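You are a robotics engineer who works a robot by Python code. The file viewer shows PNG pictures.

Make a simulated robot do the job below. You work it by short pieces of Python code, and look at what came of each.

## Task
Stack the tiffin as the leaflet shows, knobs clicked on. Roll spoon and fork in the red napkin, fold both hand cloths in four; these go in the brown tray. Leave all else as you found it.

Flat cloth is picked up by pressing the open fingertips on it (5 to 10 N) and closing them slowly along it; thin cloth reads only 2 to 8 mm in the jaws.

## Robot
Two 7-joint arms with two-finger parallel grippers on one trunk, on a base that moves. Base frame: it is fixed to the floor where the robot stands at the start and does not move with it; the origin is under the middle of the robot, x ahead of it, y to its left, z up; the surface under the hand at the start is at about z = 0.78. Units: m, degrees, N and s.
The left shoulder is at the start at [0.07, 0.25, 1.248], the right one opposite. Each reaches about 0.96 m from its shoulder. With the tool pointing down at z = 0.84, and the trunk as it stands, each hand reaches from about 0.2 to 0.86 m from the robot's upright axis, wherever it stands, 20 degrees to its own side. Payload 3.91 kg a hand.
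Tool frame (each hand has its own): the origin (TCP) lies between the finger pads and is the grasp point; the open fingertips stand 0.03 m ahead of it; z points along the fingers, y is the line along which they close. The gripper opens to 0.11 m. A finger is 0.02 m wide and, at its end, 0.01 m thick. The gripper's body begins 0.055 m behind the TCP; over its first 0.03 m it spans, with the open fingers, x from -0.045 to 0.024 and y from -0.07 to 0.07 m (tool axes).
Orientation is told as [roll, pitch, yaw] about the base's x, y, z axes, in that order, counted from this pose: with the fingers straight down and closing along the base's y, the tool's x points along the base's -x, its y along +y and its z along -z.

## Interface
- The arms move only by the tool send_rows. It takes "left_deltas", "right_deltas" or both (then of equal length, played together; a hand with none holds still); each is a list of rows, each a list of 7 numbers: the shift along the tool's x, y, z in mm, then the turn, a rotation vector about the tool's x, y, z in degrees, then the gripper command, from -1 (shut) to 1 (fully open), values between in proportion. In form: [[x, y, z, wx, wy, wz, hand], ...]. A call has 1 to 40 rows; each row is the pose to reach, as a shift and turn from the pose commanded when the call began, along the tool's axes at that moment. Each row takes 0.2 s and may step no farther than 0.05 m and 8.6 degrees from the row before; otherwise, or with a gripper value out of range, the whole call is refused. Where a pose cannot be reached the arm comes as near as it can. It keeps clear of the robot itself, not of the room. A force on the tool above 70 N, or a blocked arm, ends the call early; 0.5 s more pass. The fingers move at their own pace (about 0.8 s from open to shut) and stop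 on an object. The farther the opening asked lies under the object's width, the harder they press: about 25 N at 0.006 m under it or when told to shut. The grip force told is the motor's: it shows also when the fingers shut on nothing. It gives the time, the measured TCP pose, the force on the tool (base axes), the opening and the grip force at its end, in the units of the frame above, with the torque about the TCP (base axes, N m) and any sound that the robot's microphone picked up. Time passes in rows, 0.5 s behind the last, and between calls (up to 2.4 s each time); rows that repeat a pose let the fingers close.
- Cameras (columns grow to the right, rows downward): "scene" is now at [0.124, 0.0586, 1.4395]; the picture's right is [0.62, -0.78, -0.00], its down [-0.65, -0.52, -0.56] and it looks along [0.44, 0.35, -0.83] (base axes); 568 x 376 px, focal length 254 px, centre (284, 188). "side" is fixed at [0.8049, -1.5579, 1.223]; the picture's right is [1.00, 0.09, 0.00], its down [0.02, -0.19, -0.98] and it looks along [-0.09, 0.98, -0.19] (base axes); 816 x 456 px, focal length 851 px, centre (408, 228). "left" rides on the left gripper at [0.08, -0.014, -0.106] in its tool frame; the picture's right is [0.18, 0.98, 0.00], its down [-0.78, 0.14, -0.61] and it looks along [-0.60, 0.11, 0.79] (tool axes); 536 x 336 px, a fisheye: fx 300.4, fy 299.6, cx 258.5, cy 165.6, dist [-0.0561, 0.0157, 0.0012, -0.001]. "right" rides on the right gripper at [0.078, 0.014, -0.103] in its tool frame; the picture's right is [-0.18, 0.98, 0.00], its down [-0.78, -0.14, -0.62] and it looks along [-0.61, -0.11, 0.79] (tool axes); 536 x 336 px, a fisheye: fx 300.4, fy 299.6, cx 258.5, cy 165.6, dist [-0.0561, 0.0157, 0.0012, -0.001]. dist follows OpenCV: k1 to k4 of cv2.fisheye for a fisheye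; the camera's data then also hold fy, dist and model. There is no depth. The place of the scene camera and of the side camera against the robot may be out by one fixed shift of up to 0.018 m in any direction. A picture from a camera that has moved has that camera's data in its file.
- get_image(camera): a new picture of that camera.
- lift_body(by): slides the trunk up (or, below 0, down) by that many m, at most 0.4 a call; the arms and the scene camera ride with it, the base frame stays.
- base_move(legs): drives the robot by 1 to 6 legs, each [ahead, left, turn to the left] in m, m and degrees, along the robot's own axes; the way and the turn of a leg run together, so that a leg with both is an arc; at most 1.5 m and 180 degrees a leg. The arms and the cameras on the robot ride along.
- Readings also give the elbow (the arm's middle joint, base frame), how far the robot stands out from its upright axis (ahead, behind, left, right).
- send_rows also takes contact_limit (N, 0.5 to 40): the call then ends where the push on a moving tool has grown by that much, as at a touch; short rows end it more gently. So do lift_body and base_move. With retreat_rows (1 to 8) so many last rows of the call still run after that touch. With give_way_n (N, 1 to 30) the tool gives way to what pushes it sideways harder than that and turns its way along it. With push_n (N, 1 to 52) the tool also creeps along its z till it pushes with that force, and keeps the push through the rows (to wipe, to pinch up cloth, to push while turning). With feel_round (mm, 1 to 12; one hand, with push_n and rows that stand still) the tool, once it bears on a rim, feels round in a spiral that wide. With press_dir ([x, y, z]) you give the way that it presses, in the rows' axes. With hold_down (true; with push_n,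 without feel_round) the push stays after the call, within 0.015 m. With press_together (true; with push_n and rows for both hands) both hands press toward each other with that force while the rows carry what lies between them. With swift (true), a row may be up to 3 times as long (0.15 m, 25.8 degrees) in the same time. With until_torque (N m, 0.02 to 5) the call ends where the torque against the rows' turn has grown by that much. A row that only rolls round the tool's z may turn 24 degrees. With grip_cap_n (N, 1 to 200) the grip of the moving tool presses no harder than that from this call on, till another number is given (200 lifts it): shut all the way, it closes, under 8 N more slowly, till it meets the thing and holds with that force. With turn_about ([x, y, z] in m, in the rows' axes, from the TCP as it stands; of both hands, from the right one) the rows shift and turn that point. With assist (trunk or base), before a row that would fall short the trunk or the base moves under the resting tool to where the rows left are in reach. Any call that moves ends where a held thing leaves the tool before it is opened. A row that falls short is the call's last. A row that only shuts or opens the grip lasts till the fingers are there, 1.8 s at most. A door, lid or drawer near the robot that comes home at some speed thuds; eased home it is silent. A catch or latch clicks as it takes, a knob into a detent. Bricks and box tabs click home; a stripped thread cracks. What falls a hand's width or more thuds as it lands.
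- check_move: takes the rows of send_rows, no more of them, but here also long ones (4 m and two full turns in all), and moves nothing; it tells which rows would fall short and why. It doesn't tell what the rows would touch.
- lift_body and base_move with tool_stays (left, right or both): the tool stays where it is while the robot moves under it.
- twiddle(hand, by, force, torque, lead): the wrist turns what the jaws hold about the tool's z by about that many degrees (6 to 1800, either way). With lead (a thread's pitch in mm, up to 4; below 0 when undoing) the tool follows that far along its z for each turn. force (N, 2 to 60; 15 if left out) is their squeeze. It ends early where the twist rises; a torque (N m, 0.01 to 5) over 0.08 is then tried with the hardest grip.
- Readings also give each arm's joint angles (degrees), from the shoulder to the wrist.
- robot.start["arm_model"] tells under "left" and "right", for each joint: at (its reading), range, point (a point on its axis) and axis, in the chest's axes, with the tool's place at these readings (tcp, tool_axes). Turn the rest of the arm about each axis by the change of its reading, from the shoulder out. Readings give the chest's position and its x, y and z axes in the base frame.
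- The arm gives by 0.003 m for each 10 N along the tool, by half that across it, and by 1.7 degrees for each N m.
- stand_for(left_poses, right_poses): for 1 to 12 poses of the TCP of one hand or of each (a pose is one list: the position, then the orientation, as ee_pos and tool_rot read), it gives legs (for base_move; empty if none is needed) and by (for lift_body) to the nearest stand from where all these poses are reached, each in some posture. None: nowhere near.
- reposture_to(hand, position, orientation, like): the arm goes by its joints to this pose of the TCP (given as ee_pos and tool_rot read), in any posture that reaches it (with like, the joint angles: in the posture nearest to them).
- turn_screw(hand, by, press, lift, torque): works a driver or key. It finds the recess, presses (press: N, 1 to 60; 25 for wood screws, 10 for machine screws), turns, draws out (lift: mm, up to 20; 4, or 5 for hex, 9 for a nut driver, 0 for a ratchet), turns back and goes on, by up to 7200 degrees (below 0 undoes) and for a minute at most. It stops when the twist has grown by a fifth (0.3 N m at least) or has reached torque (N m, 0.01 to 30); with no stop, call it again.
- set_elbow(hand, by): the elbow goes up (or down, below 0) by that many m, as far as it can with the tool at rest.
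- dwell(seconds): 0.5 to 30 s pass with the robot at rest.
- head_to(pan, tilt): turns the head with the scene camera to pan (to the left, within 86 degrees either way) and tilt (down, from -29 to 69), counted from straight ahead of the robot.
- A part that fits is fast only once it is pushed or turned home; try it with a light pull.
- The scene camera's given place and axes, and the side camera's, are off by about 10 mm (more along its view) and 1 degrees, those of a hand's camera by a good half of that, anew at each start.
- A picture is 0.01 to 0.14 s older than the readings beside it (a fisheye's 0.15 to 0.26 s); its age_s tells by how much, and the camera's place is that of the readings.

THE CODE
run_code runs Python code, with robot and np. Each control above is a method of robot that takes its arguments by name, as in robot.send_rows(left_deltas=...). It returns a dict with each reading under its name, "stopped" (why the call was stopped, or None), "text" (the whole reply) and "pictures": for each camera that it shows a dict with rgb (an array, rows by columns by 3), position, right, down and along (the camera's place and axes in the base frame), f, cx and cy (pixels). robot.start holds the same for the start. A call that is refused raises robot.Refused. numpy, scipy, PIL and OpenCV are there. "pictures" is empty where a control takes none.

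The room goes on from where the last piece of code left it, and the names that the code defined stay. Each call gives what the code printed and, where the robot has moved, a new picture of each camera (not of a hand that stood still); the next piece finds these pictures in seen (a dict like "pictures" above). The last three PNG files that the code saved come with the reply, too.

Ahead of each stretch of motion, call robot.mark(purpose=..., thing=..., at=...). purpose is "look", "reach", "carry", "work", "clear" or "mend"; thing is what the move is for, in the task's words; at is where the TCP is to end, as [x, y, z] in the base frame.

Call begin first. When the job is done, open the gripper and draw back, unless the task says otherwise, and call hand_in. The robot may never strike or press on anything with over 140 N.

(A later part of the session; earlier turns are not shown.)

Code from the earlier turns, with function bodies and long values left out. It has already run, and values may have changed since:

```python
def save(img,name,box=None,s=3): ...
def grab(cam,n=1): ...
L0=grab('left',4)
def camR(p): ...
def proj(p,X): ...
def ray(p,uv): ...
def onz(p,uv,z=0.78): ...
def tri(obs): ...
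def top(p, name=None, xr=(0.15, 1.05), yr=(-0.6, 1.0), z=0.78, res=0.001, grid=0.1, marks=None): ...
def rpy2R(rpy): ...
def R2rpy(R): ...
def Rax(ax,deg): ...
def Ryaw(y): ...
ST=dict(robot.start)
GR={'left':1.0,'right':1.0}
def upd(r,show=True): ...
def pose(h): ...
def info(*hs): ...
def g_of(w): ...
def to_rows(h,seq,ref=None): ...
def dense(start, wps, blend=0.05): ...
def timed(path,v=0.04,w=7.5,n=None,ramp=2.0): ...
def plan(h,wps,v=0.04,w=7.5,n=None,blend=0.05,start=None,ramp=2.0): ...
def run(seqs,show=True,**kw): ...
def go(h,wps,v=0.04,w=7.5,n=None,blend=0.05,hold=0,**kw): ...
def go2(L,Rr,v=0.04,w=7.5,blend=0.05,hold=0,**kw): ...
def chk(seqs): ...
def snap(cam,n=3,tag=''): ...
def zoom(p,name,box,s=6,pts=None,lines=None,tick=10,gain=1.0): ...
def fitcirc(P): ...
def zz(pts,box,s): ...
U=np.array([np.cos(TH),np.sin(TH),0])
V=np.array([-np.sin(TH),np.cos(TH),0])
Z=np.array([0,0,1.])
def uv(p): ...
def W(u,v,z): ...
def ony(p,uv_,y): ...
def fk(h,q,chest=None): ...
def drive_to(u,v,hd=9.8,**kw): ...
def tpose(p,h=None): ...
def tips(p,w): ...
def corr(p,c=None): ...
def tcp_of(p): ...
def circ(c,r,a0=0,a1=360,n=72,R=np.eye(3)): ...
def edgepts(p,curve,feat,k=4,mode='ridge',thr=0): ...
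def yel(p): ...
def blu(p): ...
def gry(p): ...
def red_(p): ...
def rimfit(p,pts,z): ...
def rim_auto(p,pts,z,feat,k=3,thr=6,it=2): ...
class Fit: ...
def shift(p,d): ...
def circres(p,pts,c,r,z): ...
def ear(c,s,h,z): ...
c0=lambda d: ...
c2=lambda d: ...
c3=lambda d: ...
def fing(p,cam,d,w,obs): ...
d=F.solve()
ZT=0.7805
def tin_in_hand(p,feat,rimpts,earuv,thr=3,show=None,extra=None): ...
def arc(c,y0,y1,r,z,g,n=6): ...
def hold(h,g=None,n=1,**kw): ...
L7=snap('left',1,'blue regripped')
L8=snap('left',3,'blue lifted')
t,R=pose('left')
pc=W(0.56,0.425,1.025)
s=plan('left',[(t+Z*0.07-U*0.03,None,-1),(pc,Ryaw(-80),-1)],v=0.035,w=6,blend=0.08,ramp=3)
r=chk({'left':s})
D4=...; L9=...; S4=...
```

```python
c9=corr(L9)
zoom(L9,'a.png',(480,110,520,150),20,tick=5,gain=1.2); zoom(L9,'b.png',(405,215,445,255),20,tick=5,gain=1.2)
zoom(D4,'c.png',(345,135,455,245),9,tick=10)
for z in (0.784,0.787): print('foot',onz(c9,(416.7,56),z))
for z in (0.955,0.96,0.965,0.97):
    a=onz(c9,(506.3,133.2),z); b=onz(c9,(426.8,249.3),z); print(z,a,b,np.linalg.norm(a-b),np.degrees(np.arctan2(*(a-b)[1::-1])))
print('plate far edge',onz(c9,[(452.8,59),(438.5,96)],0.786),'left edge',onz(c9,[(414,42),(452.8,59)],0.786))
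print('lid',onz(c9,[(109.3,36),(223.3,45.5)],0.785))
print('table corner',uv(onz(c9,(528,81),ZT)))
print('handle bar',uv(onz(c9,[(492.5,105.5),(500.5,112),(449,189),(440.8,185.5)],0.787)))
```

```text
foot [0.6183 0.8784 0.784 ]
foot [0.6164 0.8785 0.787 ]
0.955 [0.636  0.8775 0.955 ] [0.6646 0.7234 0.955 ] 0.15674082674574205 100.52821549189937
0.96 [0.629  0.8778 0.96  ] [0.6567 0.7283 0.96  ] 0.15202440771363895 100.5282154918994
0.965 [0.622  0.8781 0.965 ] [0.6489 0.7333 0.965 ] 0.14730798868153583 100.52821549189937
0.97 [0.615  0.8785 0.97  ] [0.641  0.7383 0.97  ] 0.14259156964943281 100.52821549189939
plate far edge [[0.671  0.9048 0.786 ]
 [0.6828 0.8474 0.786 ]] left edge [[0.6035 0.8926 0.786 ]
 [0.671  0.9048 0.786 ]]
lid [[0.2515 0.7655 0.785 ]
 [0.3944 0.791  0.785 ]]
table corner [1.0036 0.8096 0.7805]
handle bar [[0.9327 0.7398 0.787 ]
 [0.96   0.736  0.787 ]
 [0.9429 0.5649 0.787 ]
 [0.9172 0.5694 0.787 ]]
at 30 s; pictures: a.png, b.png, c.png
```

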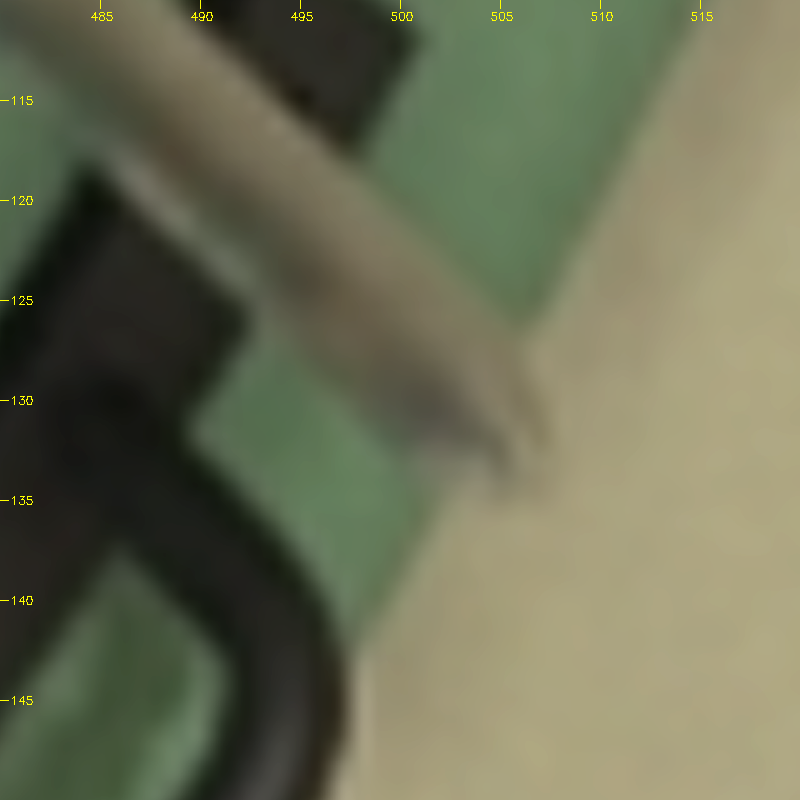

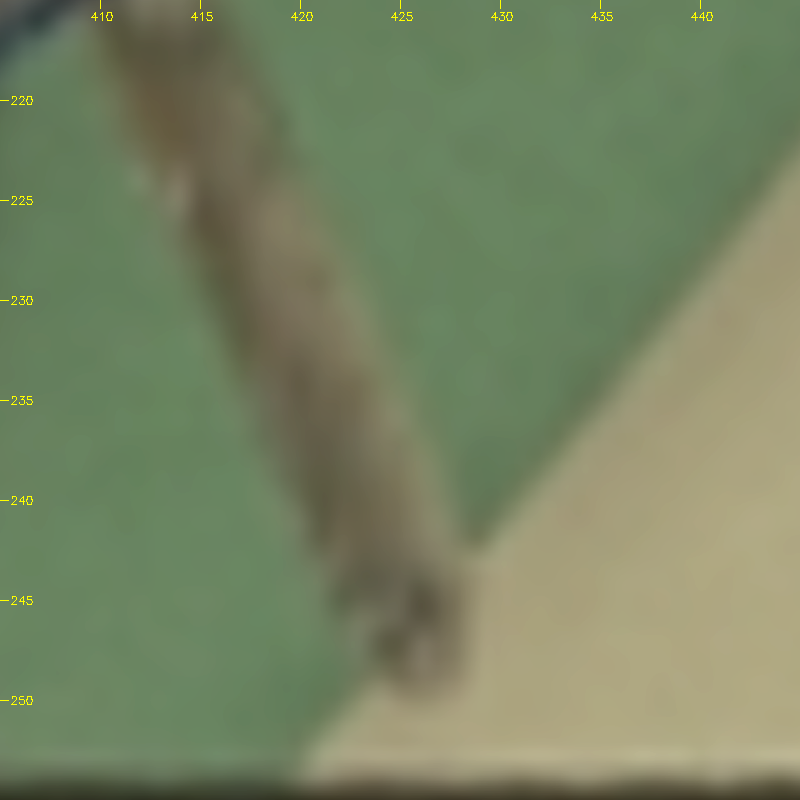

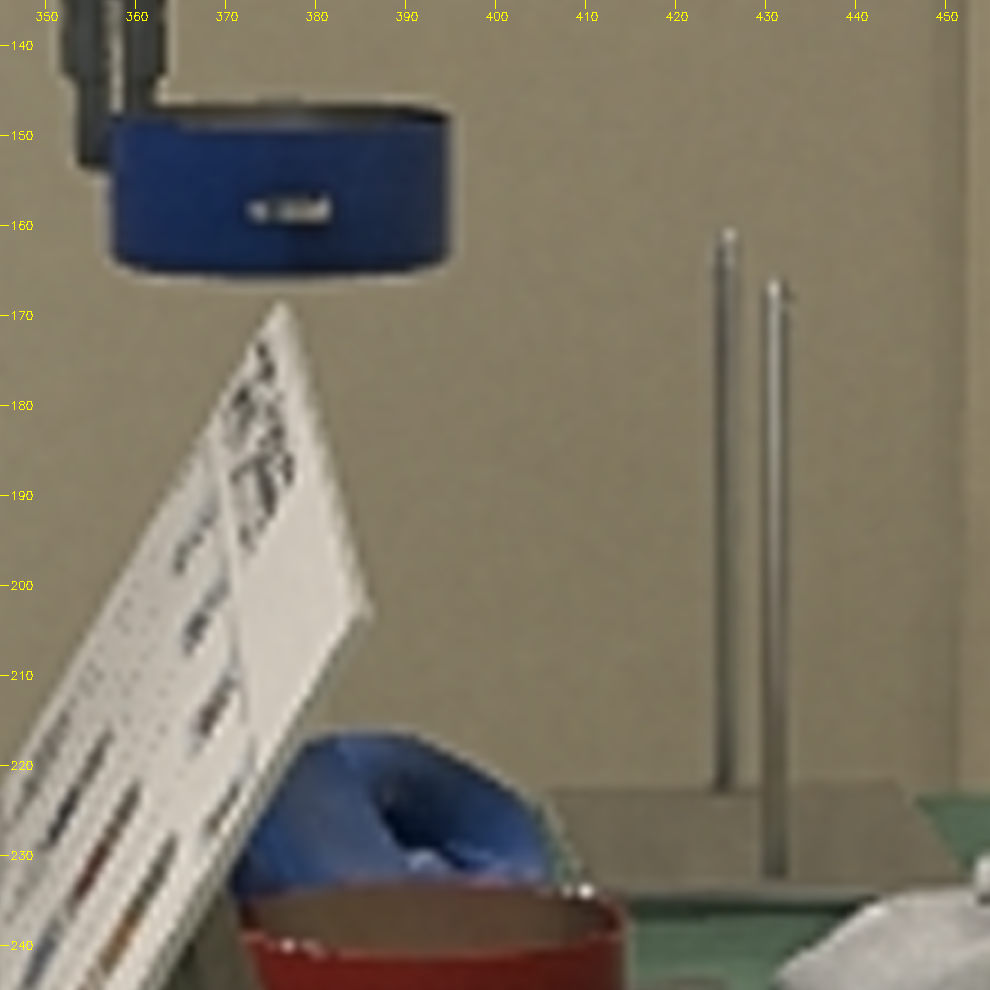

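```python
T=tin_in_hand(L9,blu(L9),zz([(520,216),(752,420),(420,715),(280,297),(650,630),(690,275)],(200,0),3),(397.1,26.4))
RodL=np.array([0.6160,0.8785,0.97]); RodR=np.array([0.6420,0.7383,0.97])
def over(T,zear,RodL,RodR):
    e=T['e1']-T['e2']; ang=np.degrees(np.arctan2(*(RodL-RodR)[1::-1])); a=np.degrees(np.arctan2(e[1],e[0]))
    R=Ryaw(ang-180+a); m=(RodL+RodR)/2; m[2]=zear
    return m-R@((T['e1']+T['e2'])/2),R
pt,Rt=over(T,0.982,RodL,RodR); print(pt,R2rpy(Rt),uv(pt))
s=plan('left',[(pt-U*0.07+Z*0.01,Rt,-1),(pt,Rt,-1)],v=0.025,blend=0.04)
run({'left':s})
L10=snap('left',4,'over rods'); D5=snap('side',4,'over rods'); S5=snap('scene',4,'over')
t,R=tcp_of(L10); c10=corr(L10)
zoom(L10,'a.png',(350,0,440,80),11,tick=10,gain=1.2,pts=proj(c10,[RodL,RodL-Z*0.01,RodL-Z*0.185,t+R@T['e1']]))
zoom(D5,'b.png',(395,135,465,195),14,tick=5)
zoom(S5,'c.png',(180,130,300,230),9,tick=10)
```

```text
rim centre(tool) [0.0002 0.05   0.0125] tilt x,y [0.2821 0.075 ] ear angle -0.0652538100656206 n 85 rms mm 0.11771451730526411 ear res [ 0.1458 -0.7604]
 ears(tool) [0.0715 0.0499 0.0319] [-0.0711  0.05    0.032 ]
[0.5799 0.7991 1.014 ] [  0.      0.    -79.559] [0.7075 0.6888 1.014 ]
t 32.4 stopped: None
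   > left joints allow a turn about the tool's z of: [130.0, -210.0]
left p [0.5799, 0.798, 1.0147] rot [0.2, 0.1, -79.4] F [-0.1, 0.0, -2.1] T [-0.03, 0.11, 0.0] w 0.0026 gf 25.3 
    q [62.3, 50.3, -61.1, 110.7, 75.7, -102.1, -35.1] elbow [0.3039, 1.0372, 1.1321]
at 32 s; pictures: scene, left, side, a.png, b.png, c.png
```

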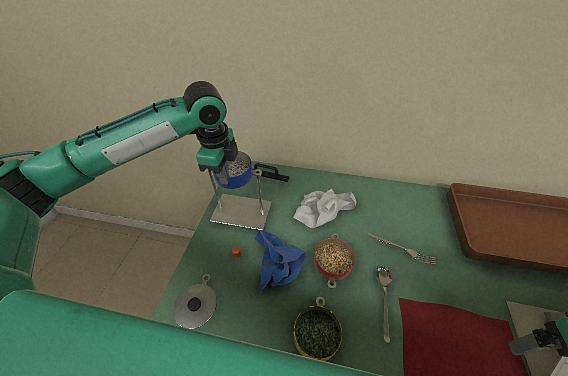

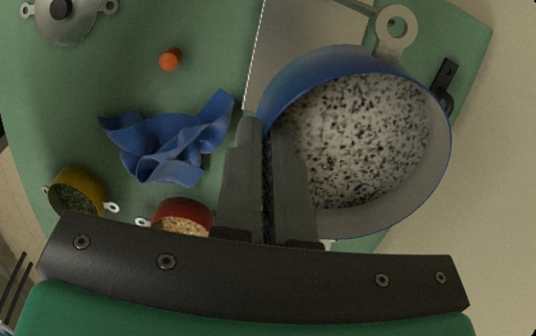

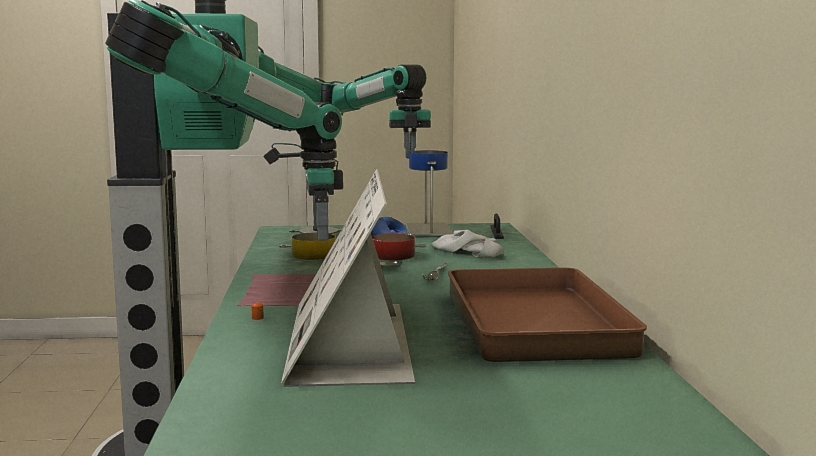

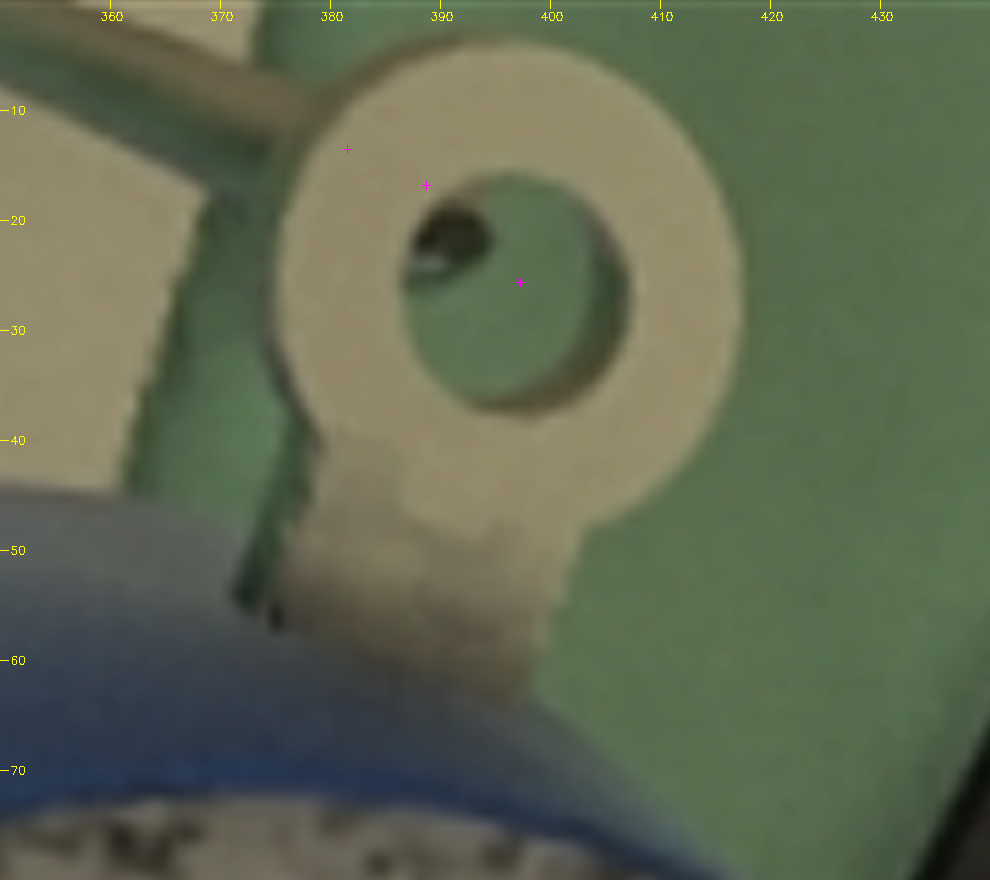

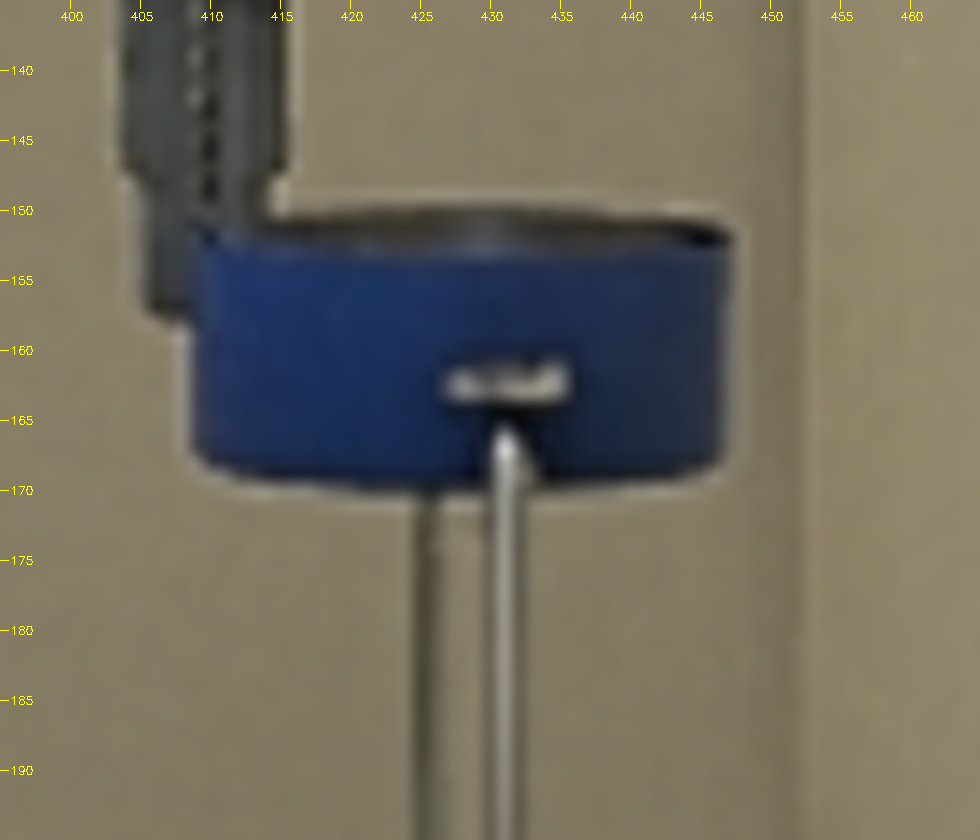

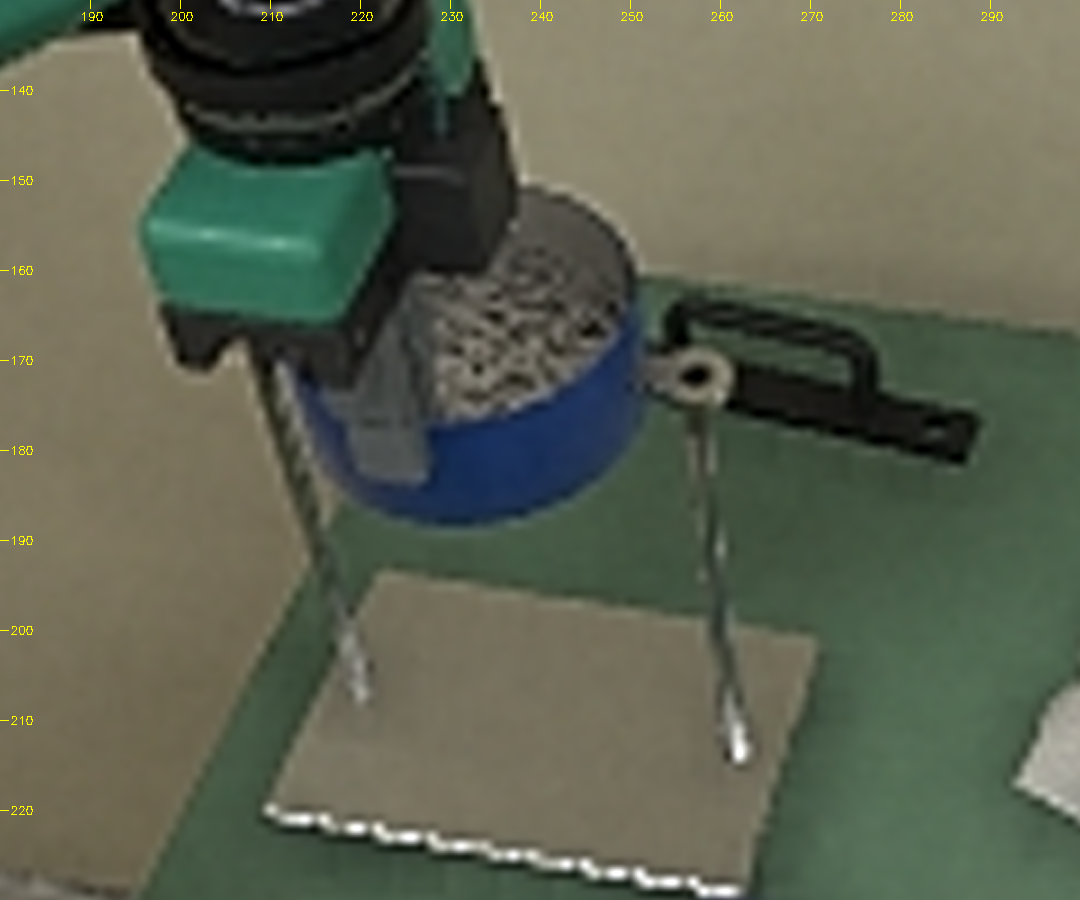

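```python
t,R=tcp_of(L10); print('tcp',t,R2rpy(R))
eL=onz(c10,(397.1,26.4),(t+R@T['e1'])[2]); print('earL',eL,t+R@T['e1'],'earR',t+R@T['e2'])
for z in (0.969,0.971,0.973): print(z,onz(c10,(391.3,21.3),z), 'd uv',uv(onz(c10,(391.3,21.3),z)-eL))
print(tri([(c9,(506.3,133.2)),(c10,(391.3,21.3))]))
```

```text
tcp [0.58   0.7968 1.0147] [  0.1385   0.0046 -79.4134]
earL [0.6161 0.8759 0.983 ] [0.616  0.8763 0.983 ] earR [0.6423 0.7361 0.9828]
0.969 [0.6189 0.8772 0.969 ] d uv [ 0.003   0.0008 -0.014 ]
0.971 [0.6179 0.8771 0.971 ] d uv [ 0.002   0.0008 -0.012 ]
0.973 [0.617 0.877 0.973] d uv [ 0.0011  0.0009 -0.01  ]
(array([0.6203, 0.8778, 0.9662]), [array([-0.3,  0.4]), array([ 0.4, -0.7])])
at 32 s; pictures: none, as the robot has not moved
```

```python
def adj(h,T,du,dv,dyaw):
    t,R=pose(h); m=(T['e1']+T['e2'])/2; c=t+R@m+U*du+V*dv
    R2=Ryaw(R2rpy(R)[2]+dyaw); return c-R2@m,R2
p1,R1_=adj('left',T,0.0012,0.0008,-0.55)
robot.mark(purpose='work',thing='blue tin onto the rods',at=list(map(float,np.r_[p1[:2],0.842])))
s=plan('left',[(p1-Z*0.003,R1_,-1,0.002),(p1-Z*0.032,R1_,-1)],v=0.005,ramp=1)
run({'left':s},contact_limit=5)
L11=snap('left',3,'threaded'); D6=snap('side',3,'threaded'); S6=snap('scene',3,'thr')
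zoom(L11,'a.png',(340,0,450,90),8,tick=10,gain=1.2)
zoom(D6,'b.png',(395,140,465,200),10,tick=5)
zoom(S6,'c.png',(200,140,290,230),9,tick=10)
```

```text
t 34.3 stopped: None
   > left joints allow a turn about the tool's z of: [130.0, -210.0]
left p [0.5809, 0.7998, 0.9825] rot [-0.2, 0.1, -79.9] F [0.1, 0.2, -2.0] T [-0.04, 0.14, 0.0] w 0.0026 gf 25.4 
    q [59.7, 50.2, -62.4, 109.5, 73.1, -99.3, -36.7] elbow [0.2979, 1.0358, 1.1211]
at 34 s; pictures: scene, left, side, a.png, b.png, c.png
```

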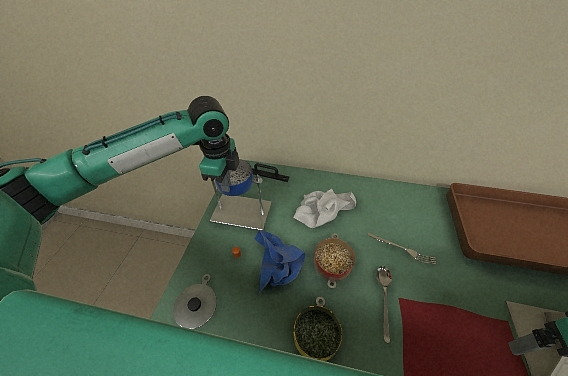

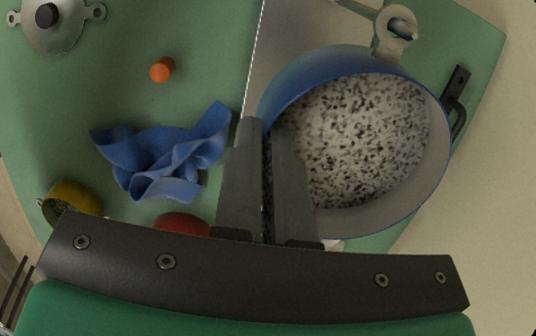

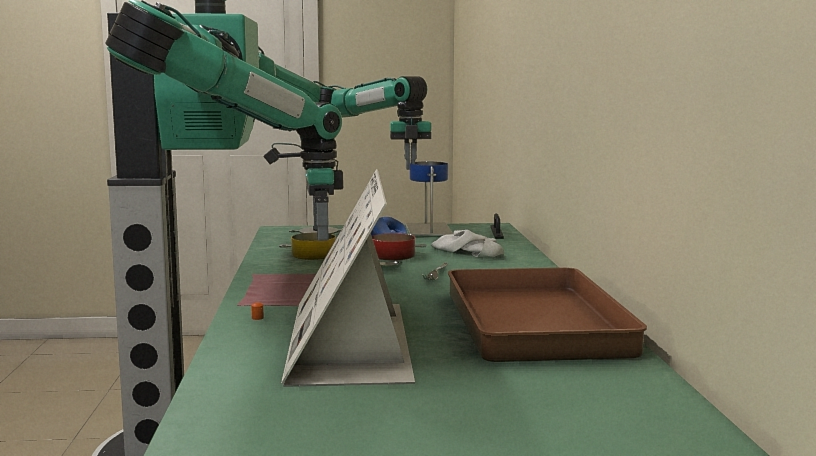

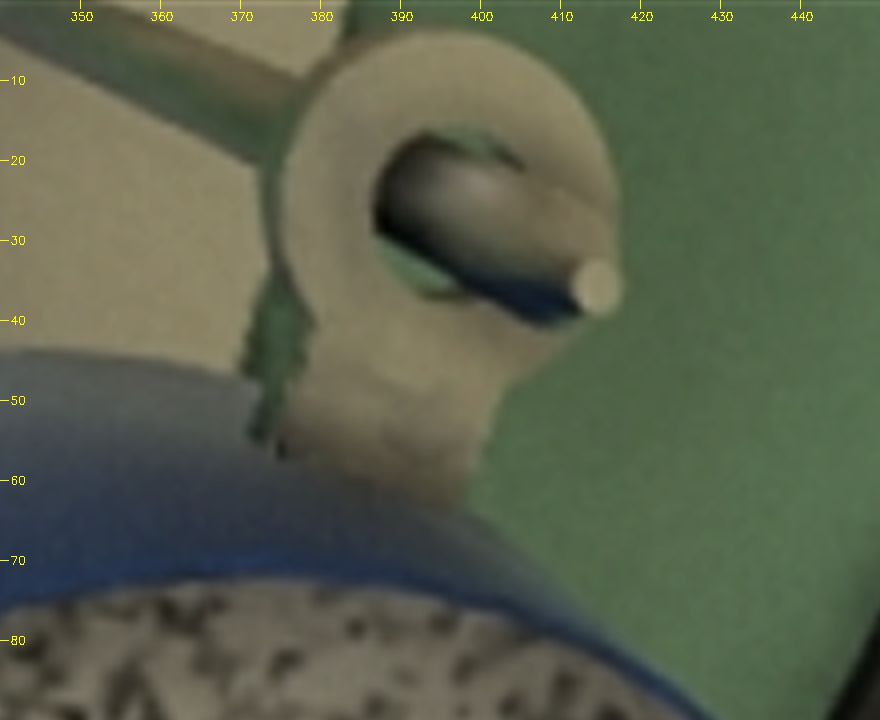

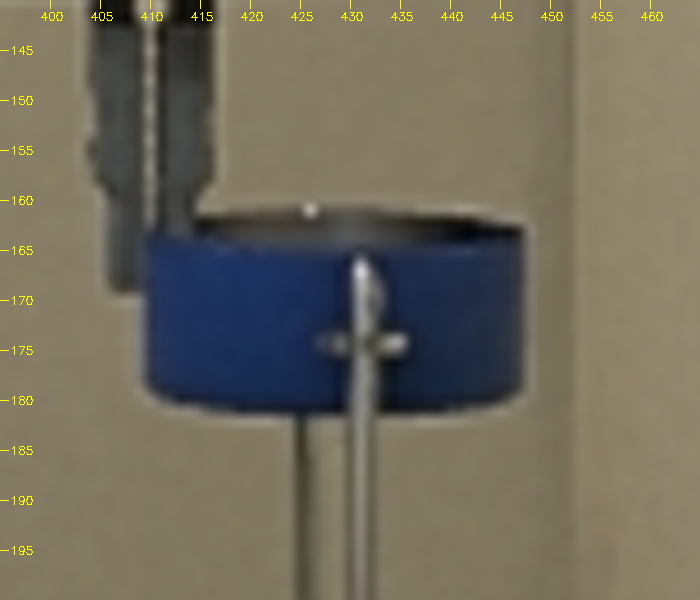

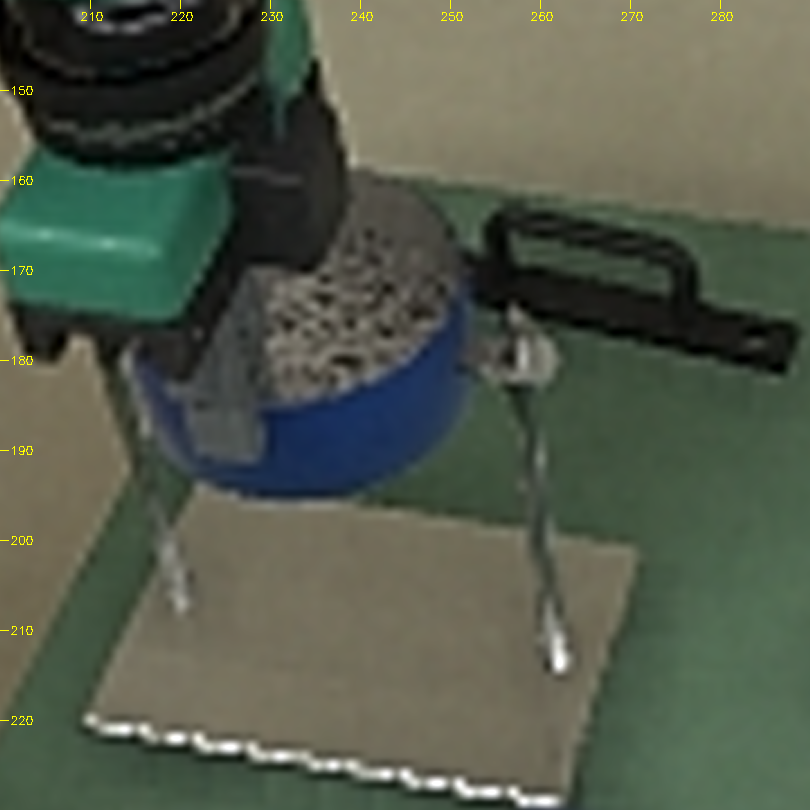

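```python
print(tri([(corr(L10),(391.3,21.3)),(corr(L11),(414.7,35.7)),(c9,(506.3,133.2))]), onz(corr(L11),(414.7,35.7),0.971))
t,R=pose('left')
run({'left':plan('left',[(np.r_[t[:2],0.862],R,-1)],v=0.016)})
t,R=pose('left')
if abs(ST['left_force'][2]+2.2)<3:
    run({'left':plan('left',[(np.r_[t[:2],0.834],R,-1)],v=0.003,ramp=1)},contact_limit=3)
L12=snap('left',3,'blue down'); D7=snap('side',3,'blue down')
zoom(D7,'b.png',(385,150,475,245),10,tick=5)
```

```text
(array([0.6196, 0.8777, 0.9665]), [array([-0.3, -1.1]), array([1.1, 0.6]), array([-0.4,  0.4])]) [0.6164 0.8775 0.971 ]
t 36.6 stopped: None
   > left joints allow a turn about the tool's z of: [130.0, -230.0]
left p [0.5812, 0.7998, 0.8619] rot [-0.2, 0.0, -80.0] F [-0.3, 0.4, -2.5] T [-0.06, 0.09, 0.0] w 0.0026 gf 24.5 
    q [51.1, 48.4, -68.0, 103.1, 64.0, -87.4, -39.8] elbow [0.2849, 1.0251, 1.0789]
t 38.8 stopped: stopped in row 8 (left hand): the force on the tool changed by as much as was asked; the commanded pose now lies on the row's line, as far along as the tool got
   > left joints allow a turn about the tool's z of: [130.0, -240.0]
   > stopped in row 8 (left hand): the force on the tool changed by as much as was asked; the commanded pose now lies on the row's line, as far along as the tool got
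left p [0.5813, 0.7999, 0.847] rot [-0.1, 0.0, -80.0] F [0.1, -0.1, -2.3] T [-0.01, 0.15, 0.0] w 0.0026 gf 24.9 
    q [50.1, 47.9, -68.5, 101.9, 62.9, -86.0, -40.2] elbow [0.284, 1.0219, 1.0729]
at 39 s; pictures: scene, left, side, b.png
```

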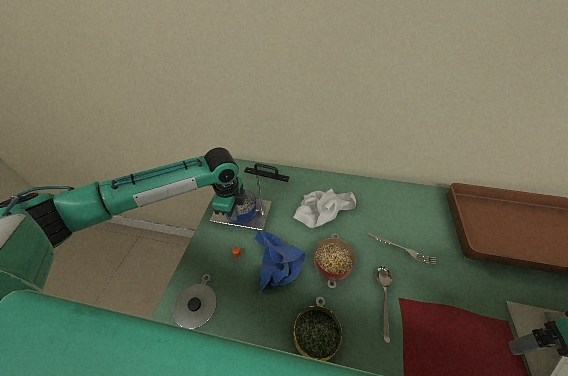

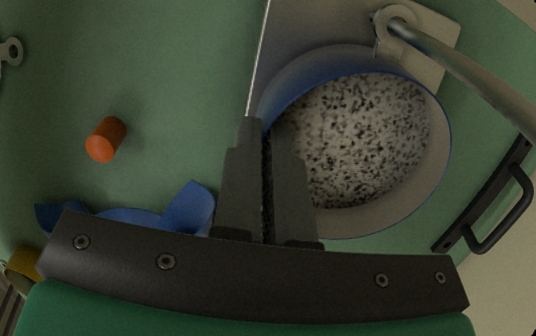

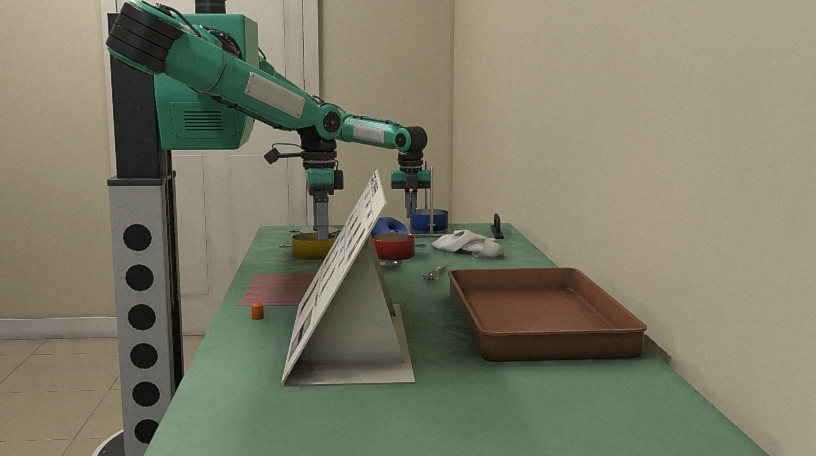

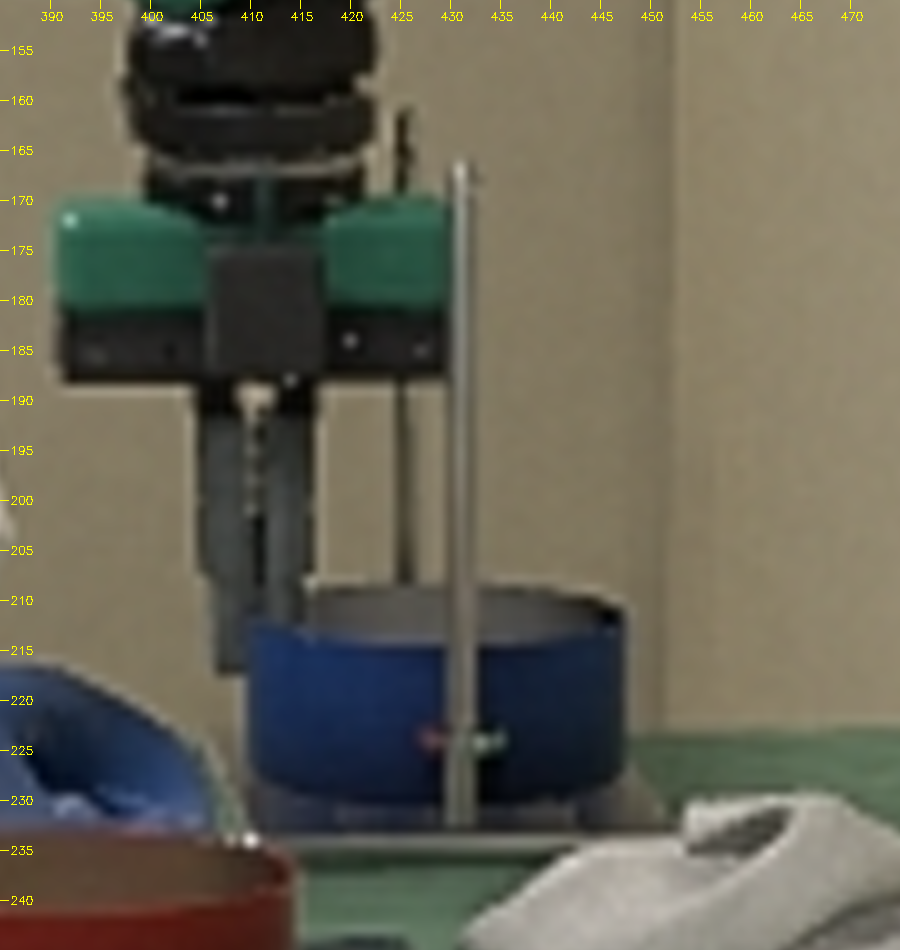

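```python
t,R=pose('left')
run({'left':[(t-Z*0.0015*k,R,-1) for k in range(1,7)]},contact_limit=4)
```

```text
t 39.8 stopped: stopped in row 3 (left hand): the force on the tool changed by as much as was asked; the commanded pose now lies on the row's line, as far along as the tool got
   > left joints allow a turn about the tool's z of: [130.0, -240.0]
   > stopped in row 3 (left hand): the force on the tool changed by as much as was asked; the commanded pose now lies on the row's line, as far along as the tool got
left p [0.5808, 0.7994, 0.8467] rot [-0.1, 0.1, -80.0] F [0.4, -0.5, -0.7] T [0.02, 0.12, -0.01] w 0.0026 gf 24.4 
    q [50.0, 47.9, -68.5, 102.0, 62.8, -86.0, -40.1] elbow [0.284, 1.0219, 1.0729]
at 40 s; pictures: scene, side
```

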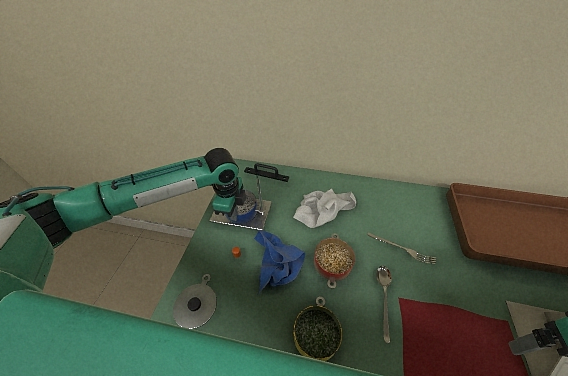

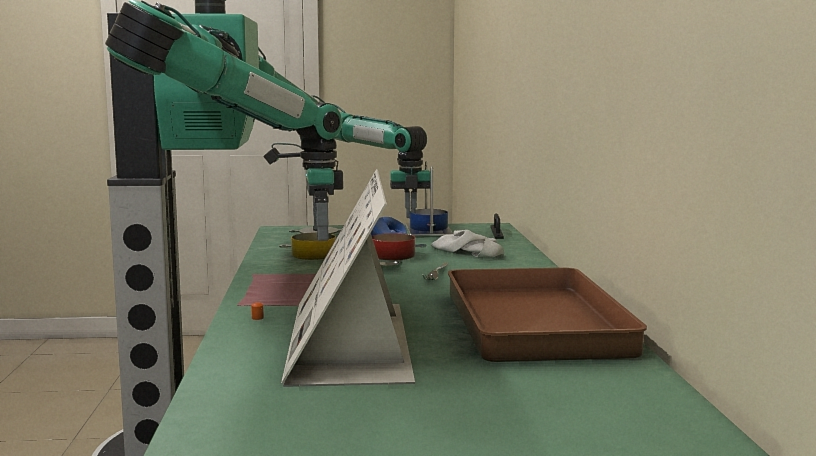

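```python
PB=pose('left')
print('red near ear',onz(corr(L0),(265.7,223.7),0.804),onz(corr(L10),(142.3,222.3),0.804))
zoom(S4,'a.png',(295,225,365,365),8)
eY=onz(S4,[(321,301.5)],0.804); print('yellow far ear by scene',eY,'by hand',ear(d['Y'],1,0.0713,0.804))
print('red by scene',onz(S4,[(332.7,284.3),(335.5,235.8)],0.804))
```

```text
red near ear [0.4951 0.4652 0.804 ] [0.4981 0.4644 0.804 ]
yellow far ear by scene [[0.4651 0.4869 0.804 ]] by hand [0.442  0.4801 0.804 ]
red by scene [[0.517  0.4712 0.804 ]
 [0.6594 0.5001 0.804 ]]
at 40 s; pictures: a.png
```

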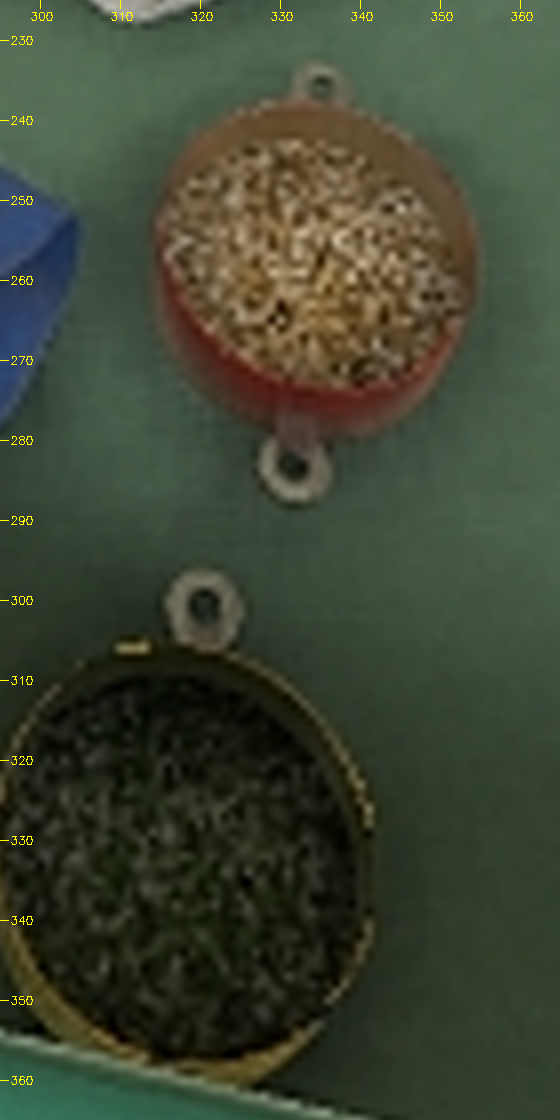

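```python
t,R=pose('left')
Rr=Ryaw(10.5); ph=np.array([0.5665,0.478,0.89])-Rr[:,1]*0.0505
g=g_of(0.03)
s1=[(t,R,g)]*2+plan('left',[(t+Z*0.05,R,g,0.02),(t+Z*0.075-U*0.085,R,g,0.05),(ph+np.array([-0.03,0.1,0.035]),Ryaw(-10),g_of(0.035),0.1),(ph,Rr,g_of(0.035))],start=(t,R,g),v=0.035)
print(len(s1)); r=chk({'left':s1})
if 'fall short' not in r['text']:
    robot.mark(purpose='reach',thing='red tin',at=list(map(float,np.r_[ph[:2],0.8345])))
    run({'left':s1})
    L13=snap('left',4,'hover red'); zoom(L13,'a.png',(180,0,536,270),4,tick=20,gain=1.2)
```

```text
20
every row is in reach
t 44.6 stopped: None
   > left joints allow a turn about the tool's z of: [260.0, -100.0]
left p [0.5754, 0.4284, 0.8904] rot [0.0, 0.1, 10.4] F [0.2, -0.1, 0.1] T [0.0, 0.03, 0.0] w 0.0356 gf 0.1 
    q [53.8, 3.9, -74.9, 93.5, 53.8, -101.9, 81.0] elbow [0.436, 0.7682, 1.017]
at 45 s; pictures: scene, left, side, a.png
```

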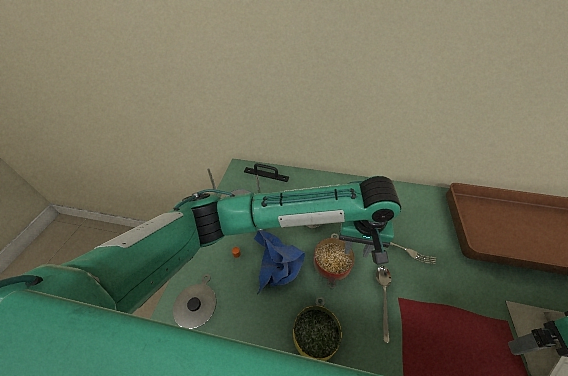

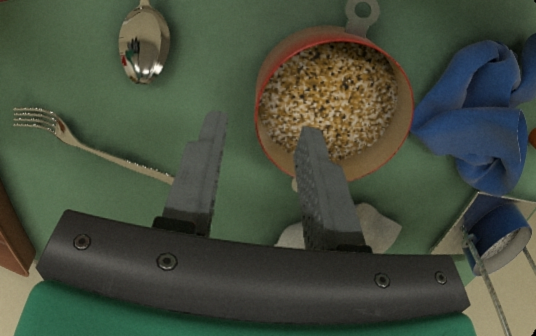

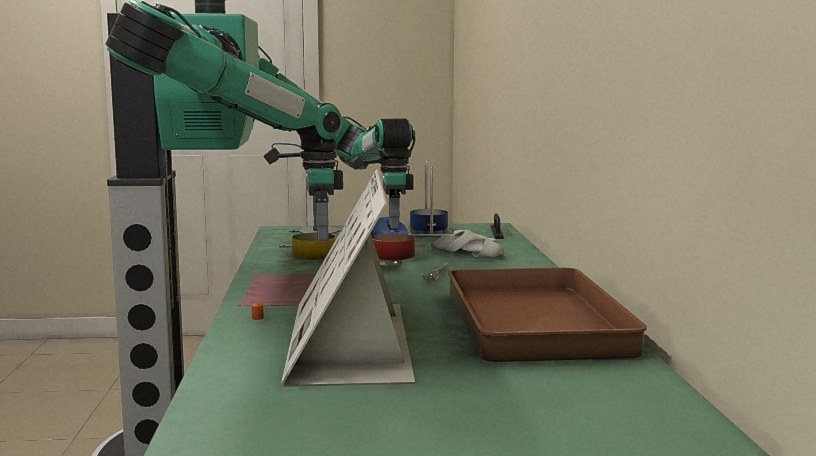

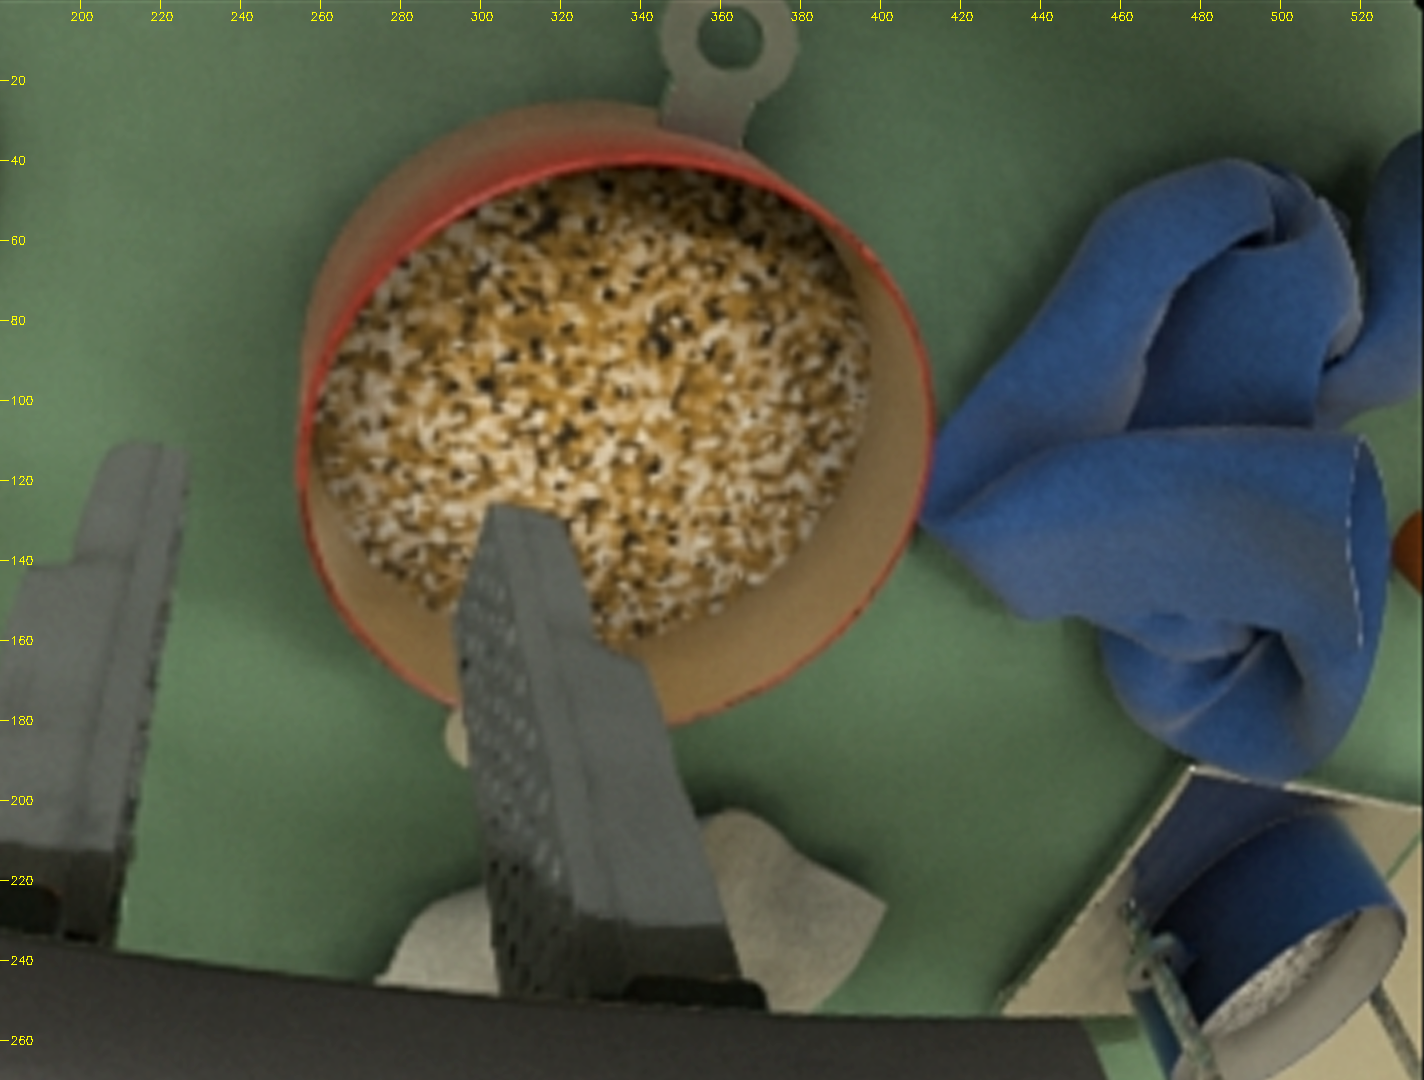

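```python
def redf(p): a=p['rgb'].astype(float); return 100*(a[...,0]-a[...,1])/(a[...,0]+a[...,1]+10)
Th=tin_in_hand(L13,redf(L13),zz([(650,168),(928,430),(680,720),(312,450),(400,680),(850,600),(420,250)],(180,0),4),(362.6,9.6),thr=1.5,show='a.png')
t,R=tcp_of(L13); cR=t+R@Th['c']; e=R@(Th['e2']-Th['e1']); yawR=np.degrees(np.arctan2(e[1],e[0])); print(cR,yawR)
def pinch_plan(c,yaw,zrim):
    Rg=Ryaw(yaw); pg=np.r_[c[:2],zrim+0.0118]-Rg[:,1]*0.0502; return pg,Rg
print(pinch_plan(cR,yawR,cR[2]))
```

```text
rim centre(tool) [-0.0003  0.0497  0.0645] tilt x,y [-0.0247  1.408 ] ear angle -0.48097346914388517 n 104 rms mm 0.16539511919365654 ear res [ 0.1019 -0.4731]
 ears(tool) [0.0715 0.0491 0.0822] [-0.0711  0.0503  0.0857]
[0.566  0.4774 0.8259] 10.90037210556246
(array([0.5755, 0.4282, 0.8377]), array([[-0.982 , -0.1891,  0.    ],
       [-0.1891,  0.982 ,  0.    ],
       [ 0.    ,  0.    , -1.    ]]))
at 45 s; pictures: a.png
```

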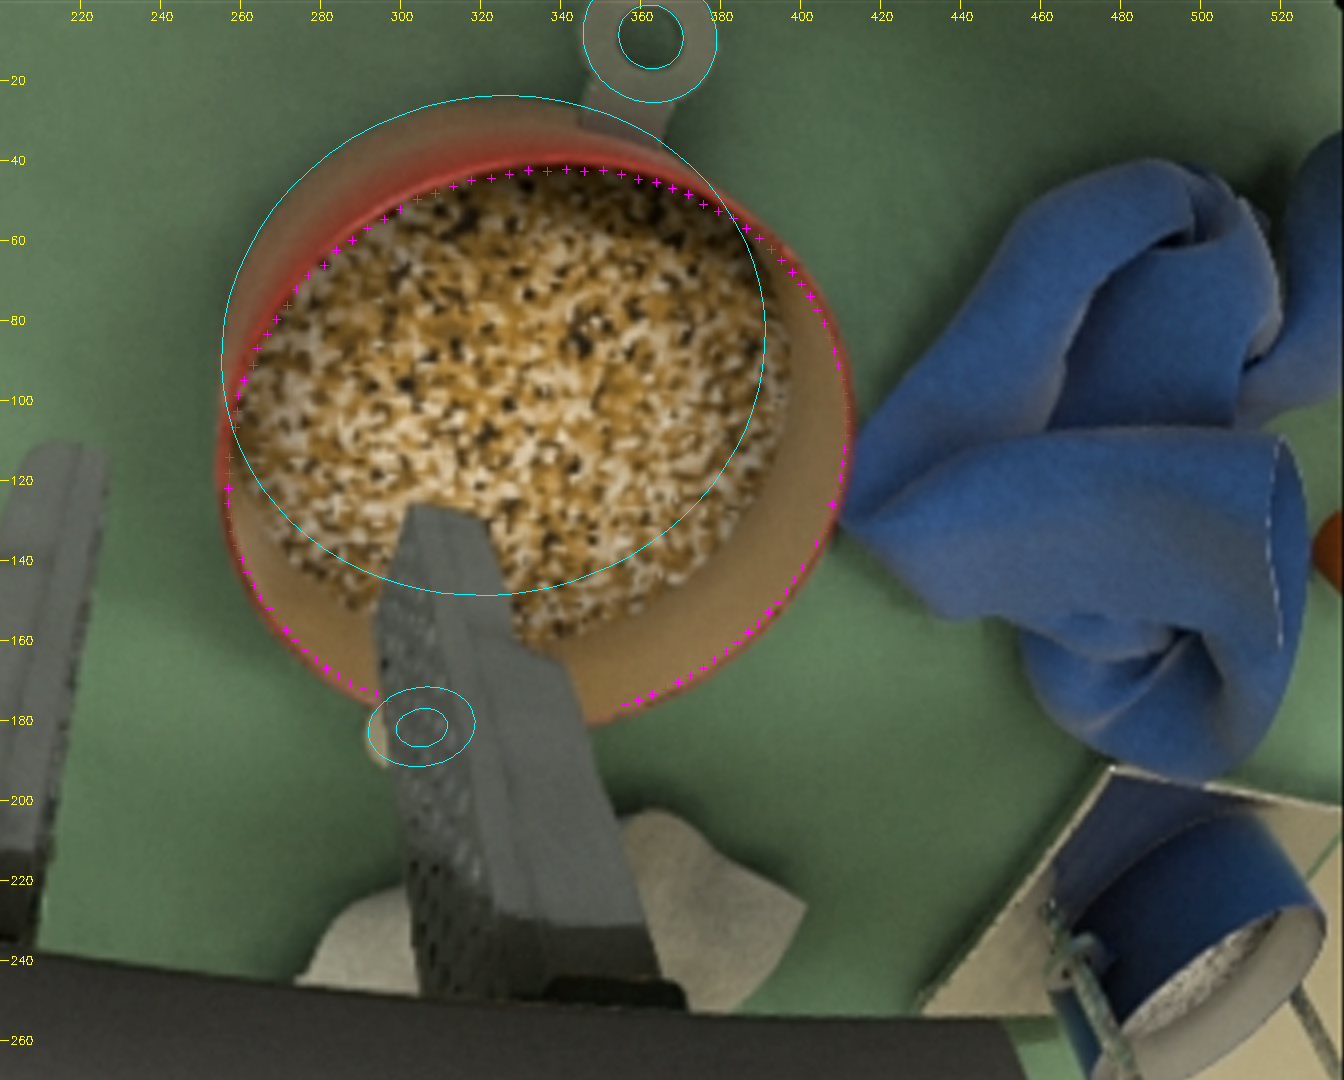

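```python
def pinch(c,yaw,zrim):
    pg,Rg=pinch_plan(c,yaw,zrim)
    run({'left':plan('left',[(pg+Z*0.025,Rg,g_of(0.03),0.01),(pg,Rg,g_of(0.017))],v=0.018)},show=False)
    hold('left',-1,3,grip_cap_n=7)
    if ST['left_gripper_force']<4: hold('left',-1,1,grip_cap_n=12)
pinch(cR,yawR,0.825)
L14=snap('left',1,'red gripped'); zoom(L14,'a.png',(200,0,536,270),3,tick=20,gain=1.2)
```

```text
t 47.8 stopped: None
   > left joints allow a turn about the tool's z of: [260.0, -120.0]
left p [0.5752, 0.4276, 0.8366] rot [0.0, 0.0, 10.8] F [0.9, 0.4, 0.3] T [-0.03, -0.04, -0.02] w 0.0028 gf 7.8 
    q [51.1, 4.1, -78.1, 89.4, 50.7, -96.2, 79.5] elbow [0.424, 0.7671, 1.0011]
at 48 s; pictures: scene, left, side, a.png
```

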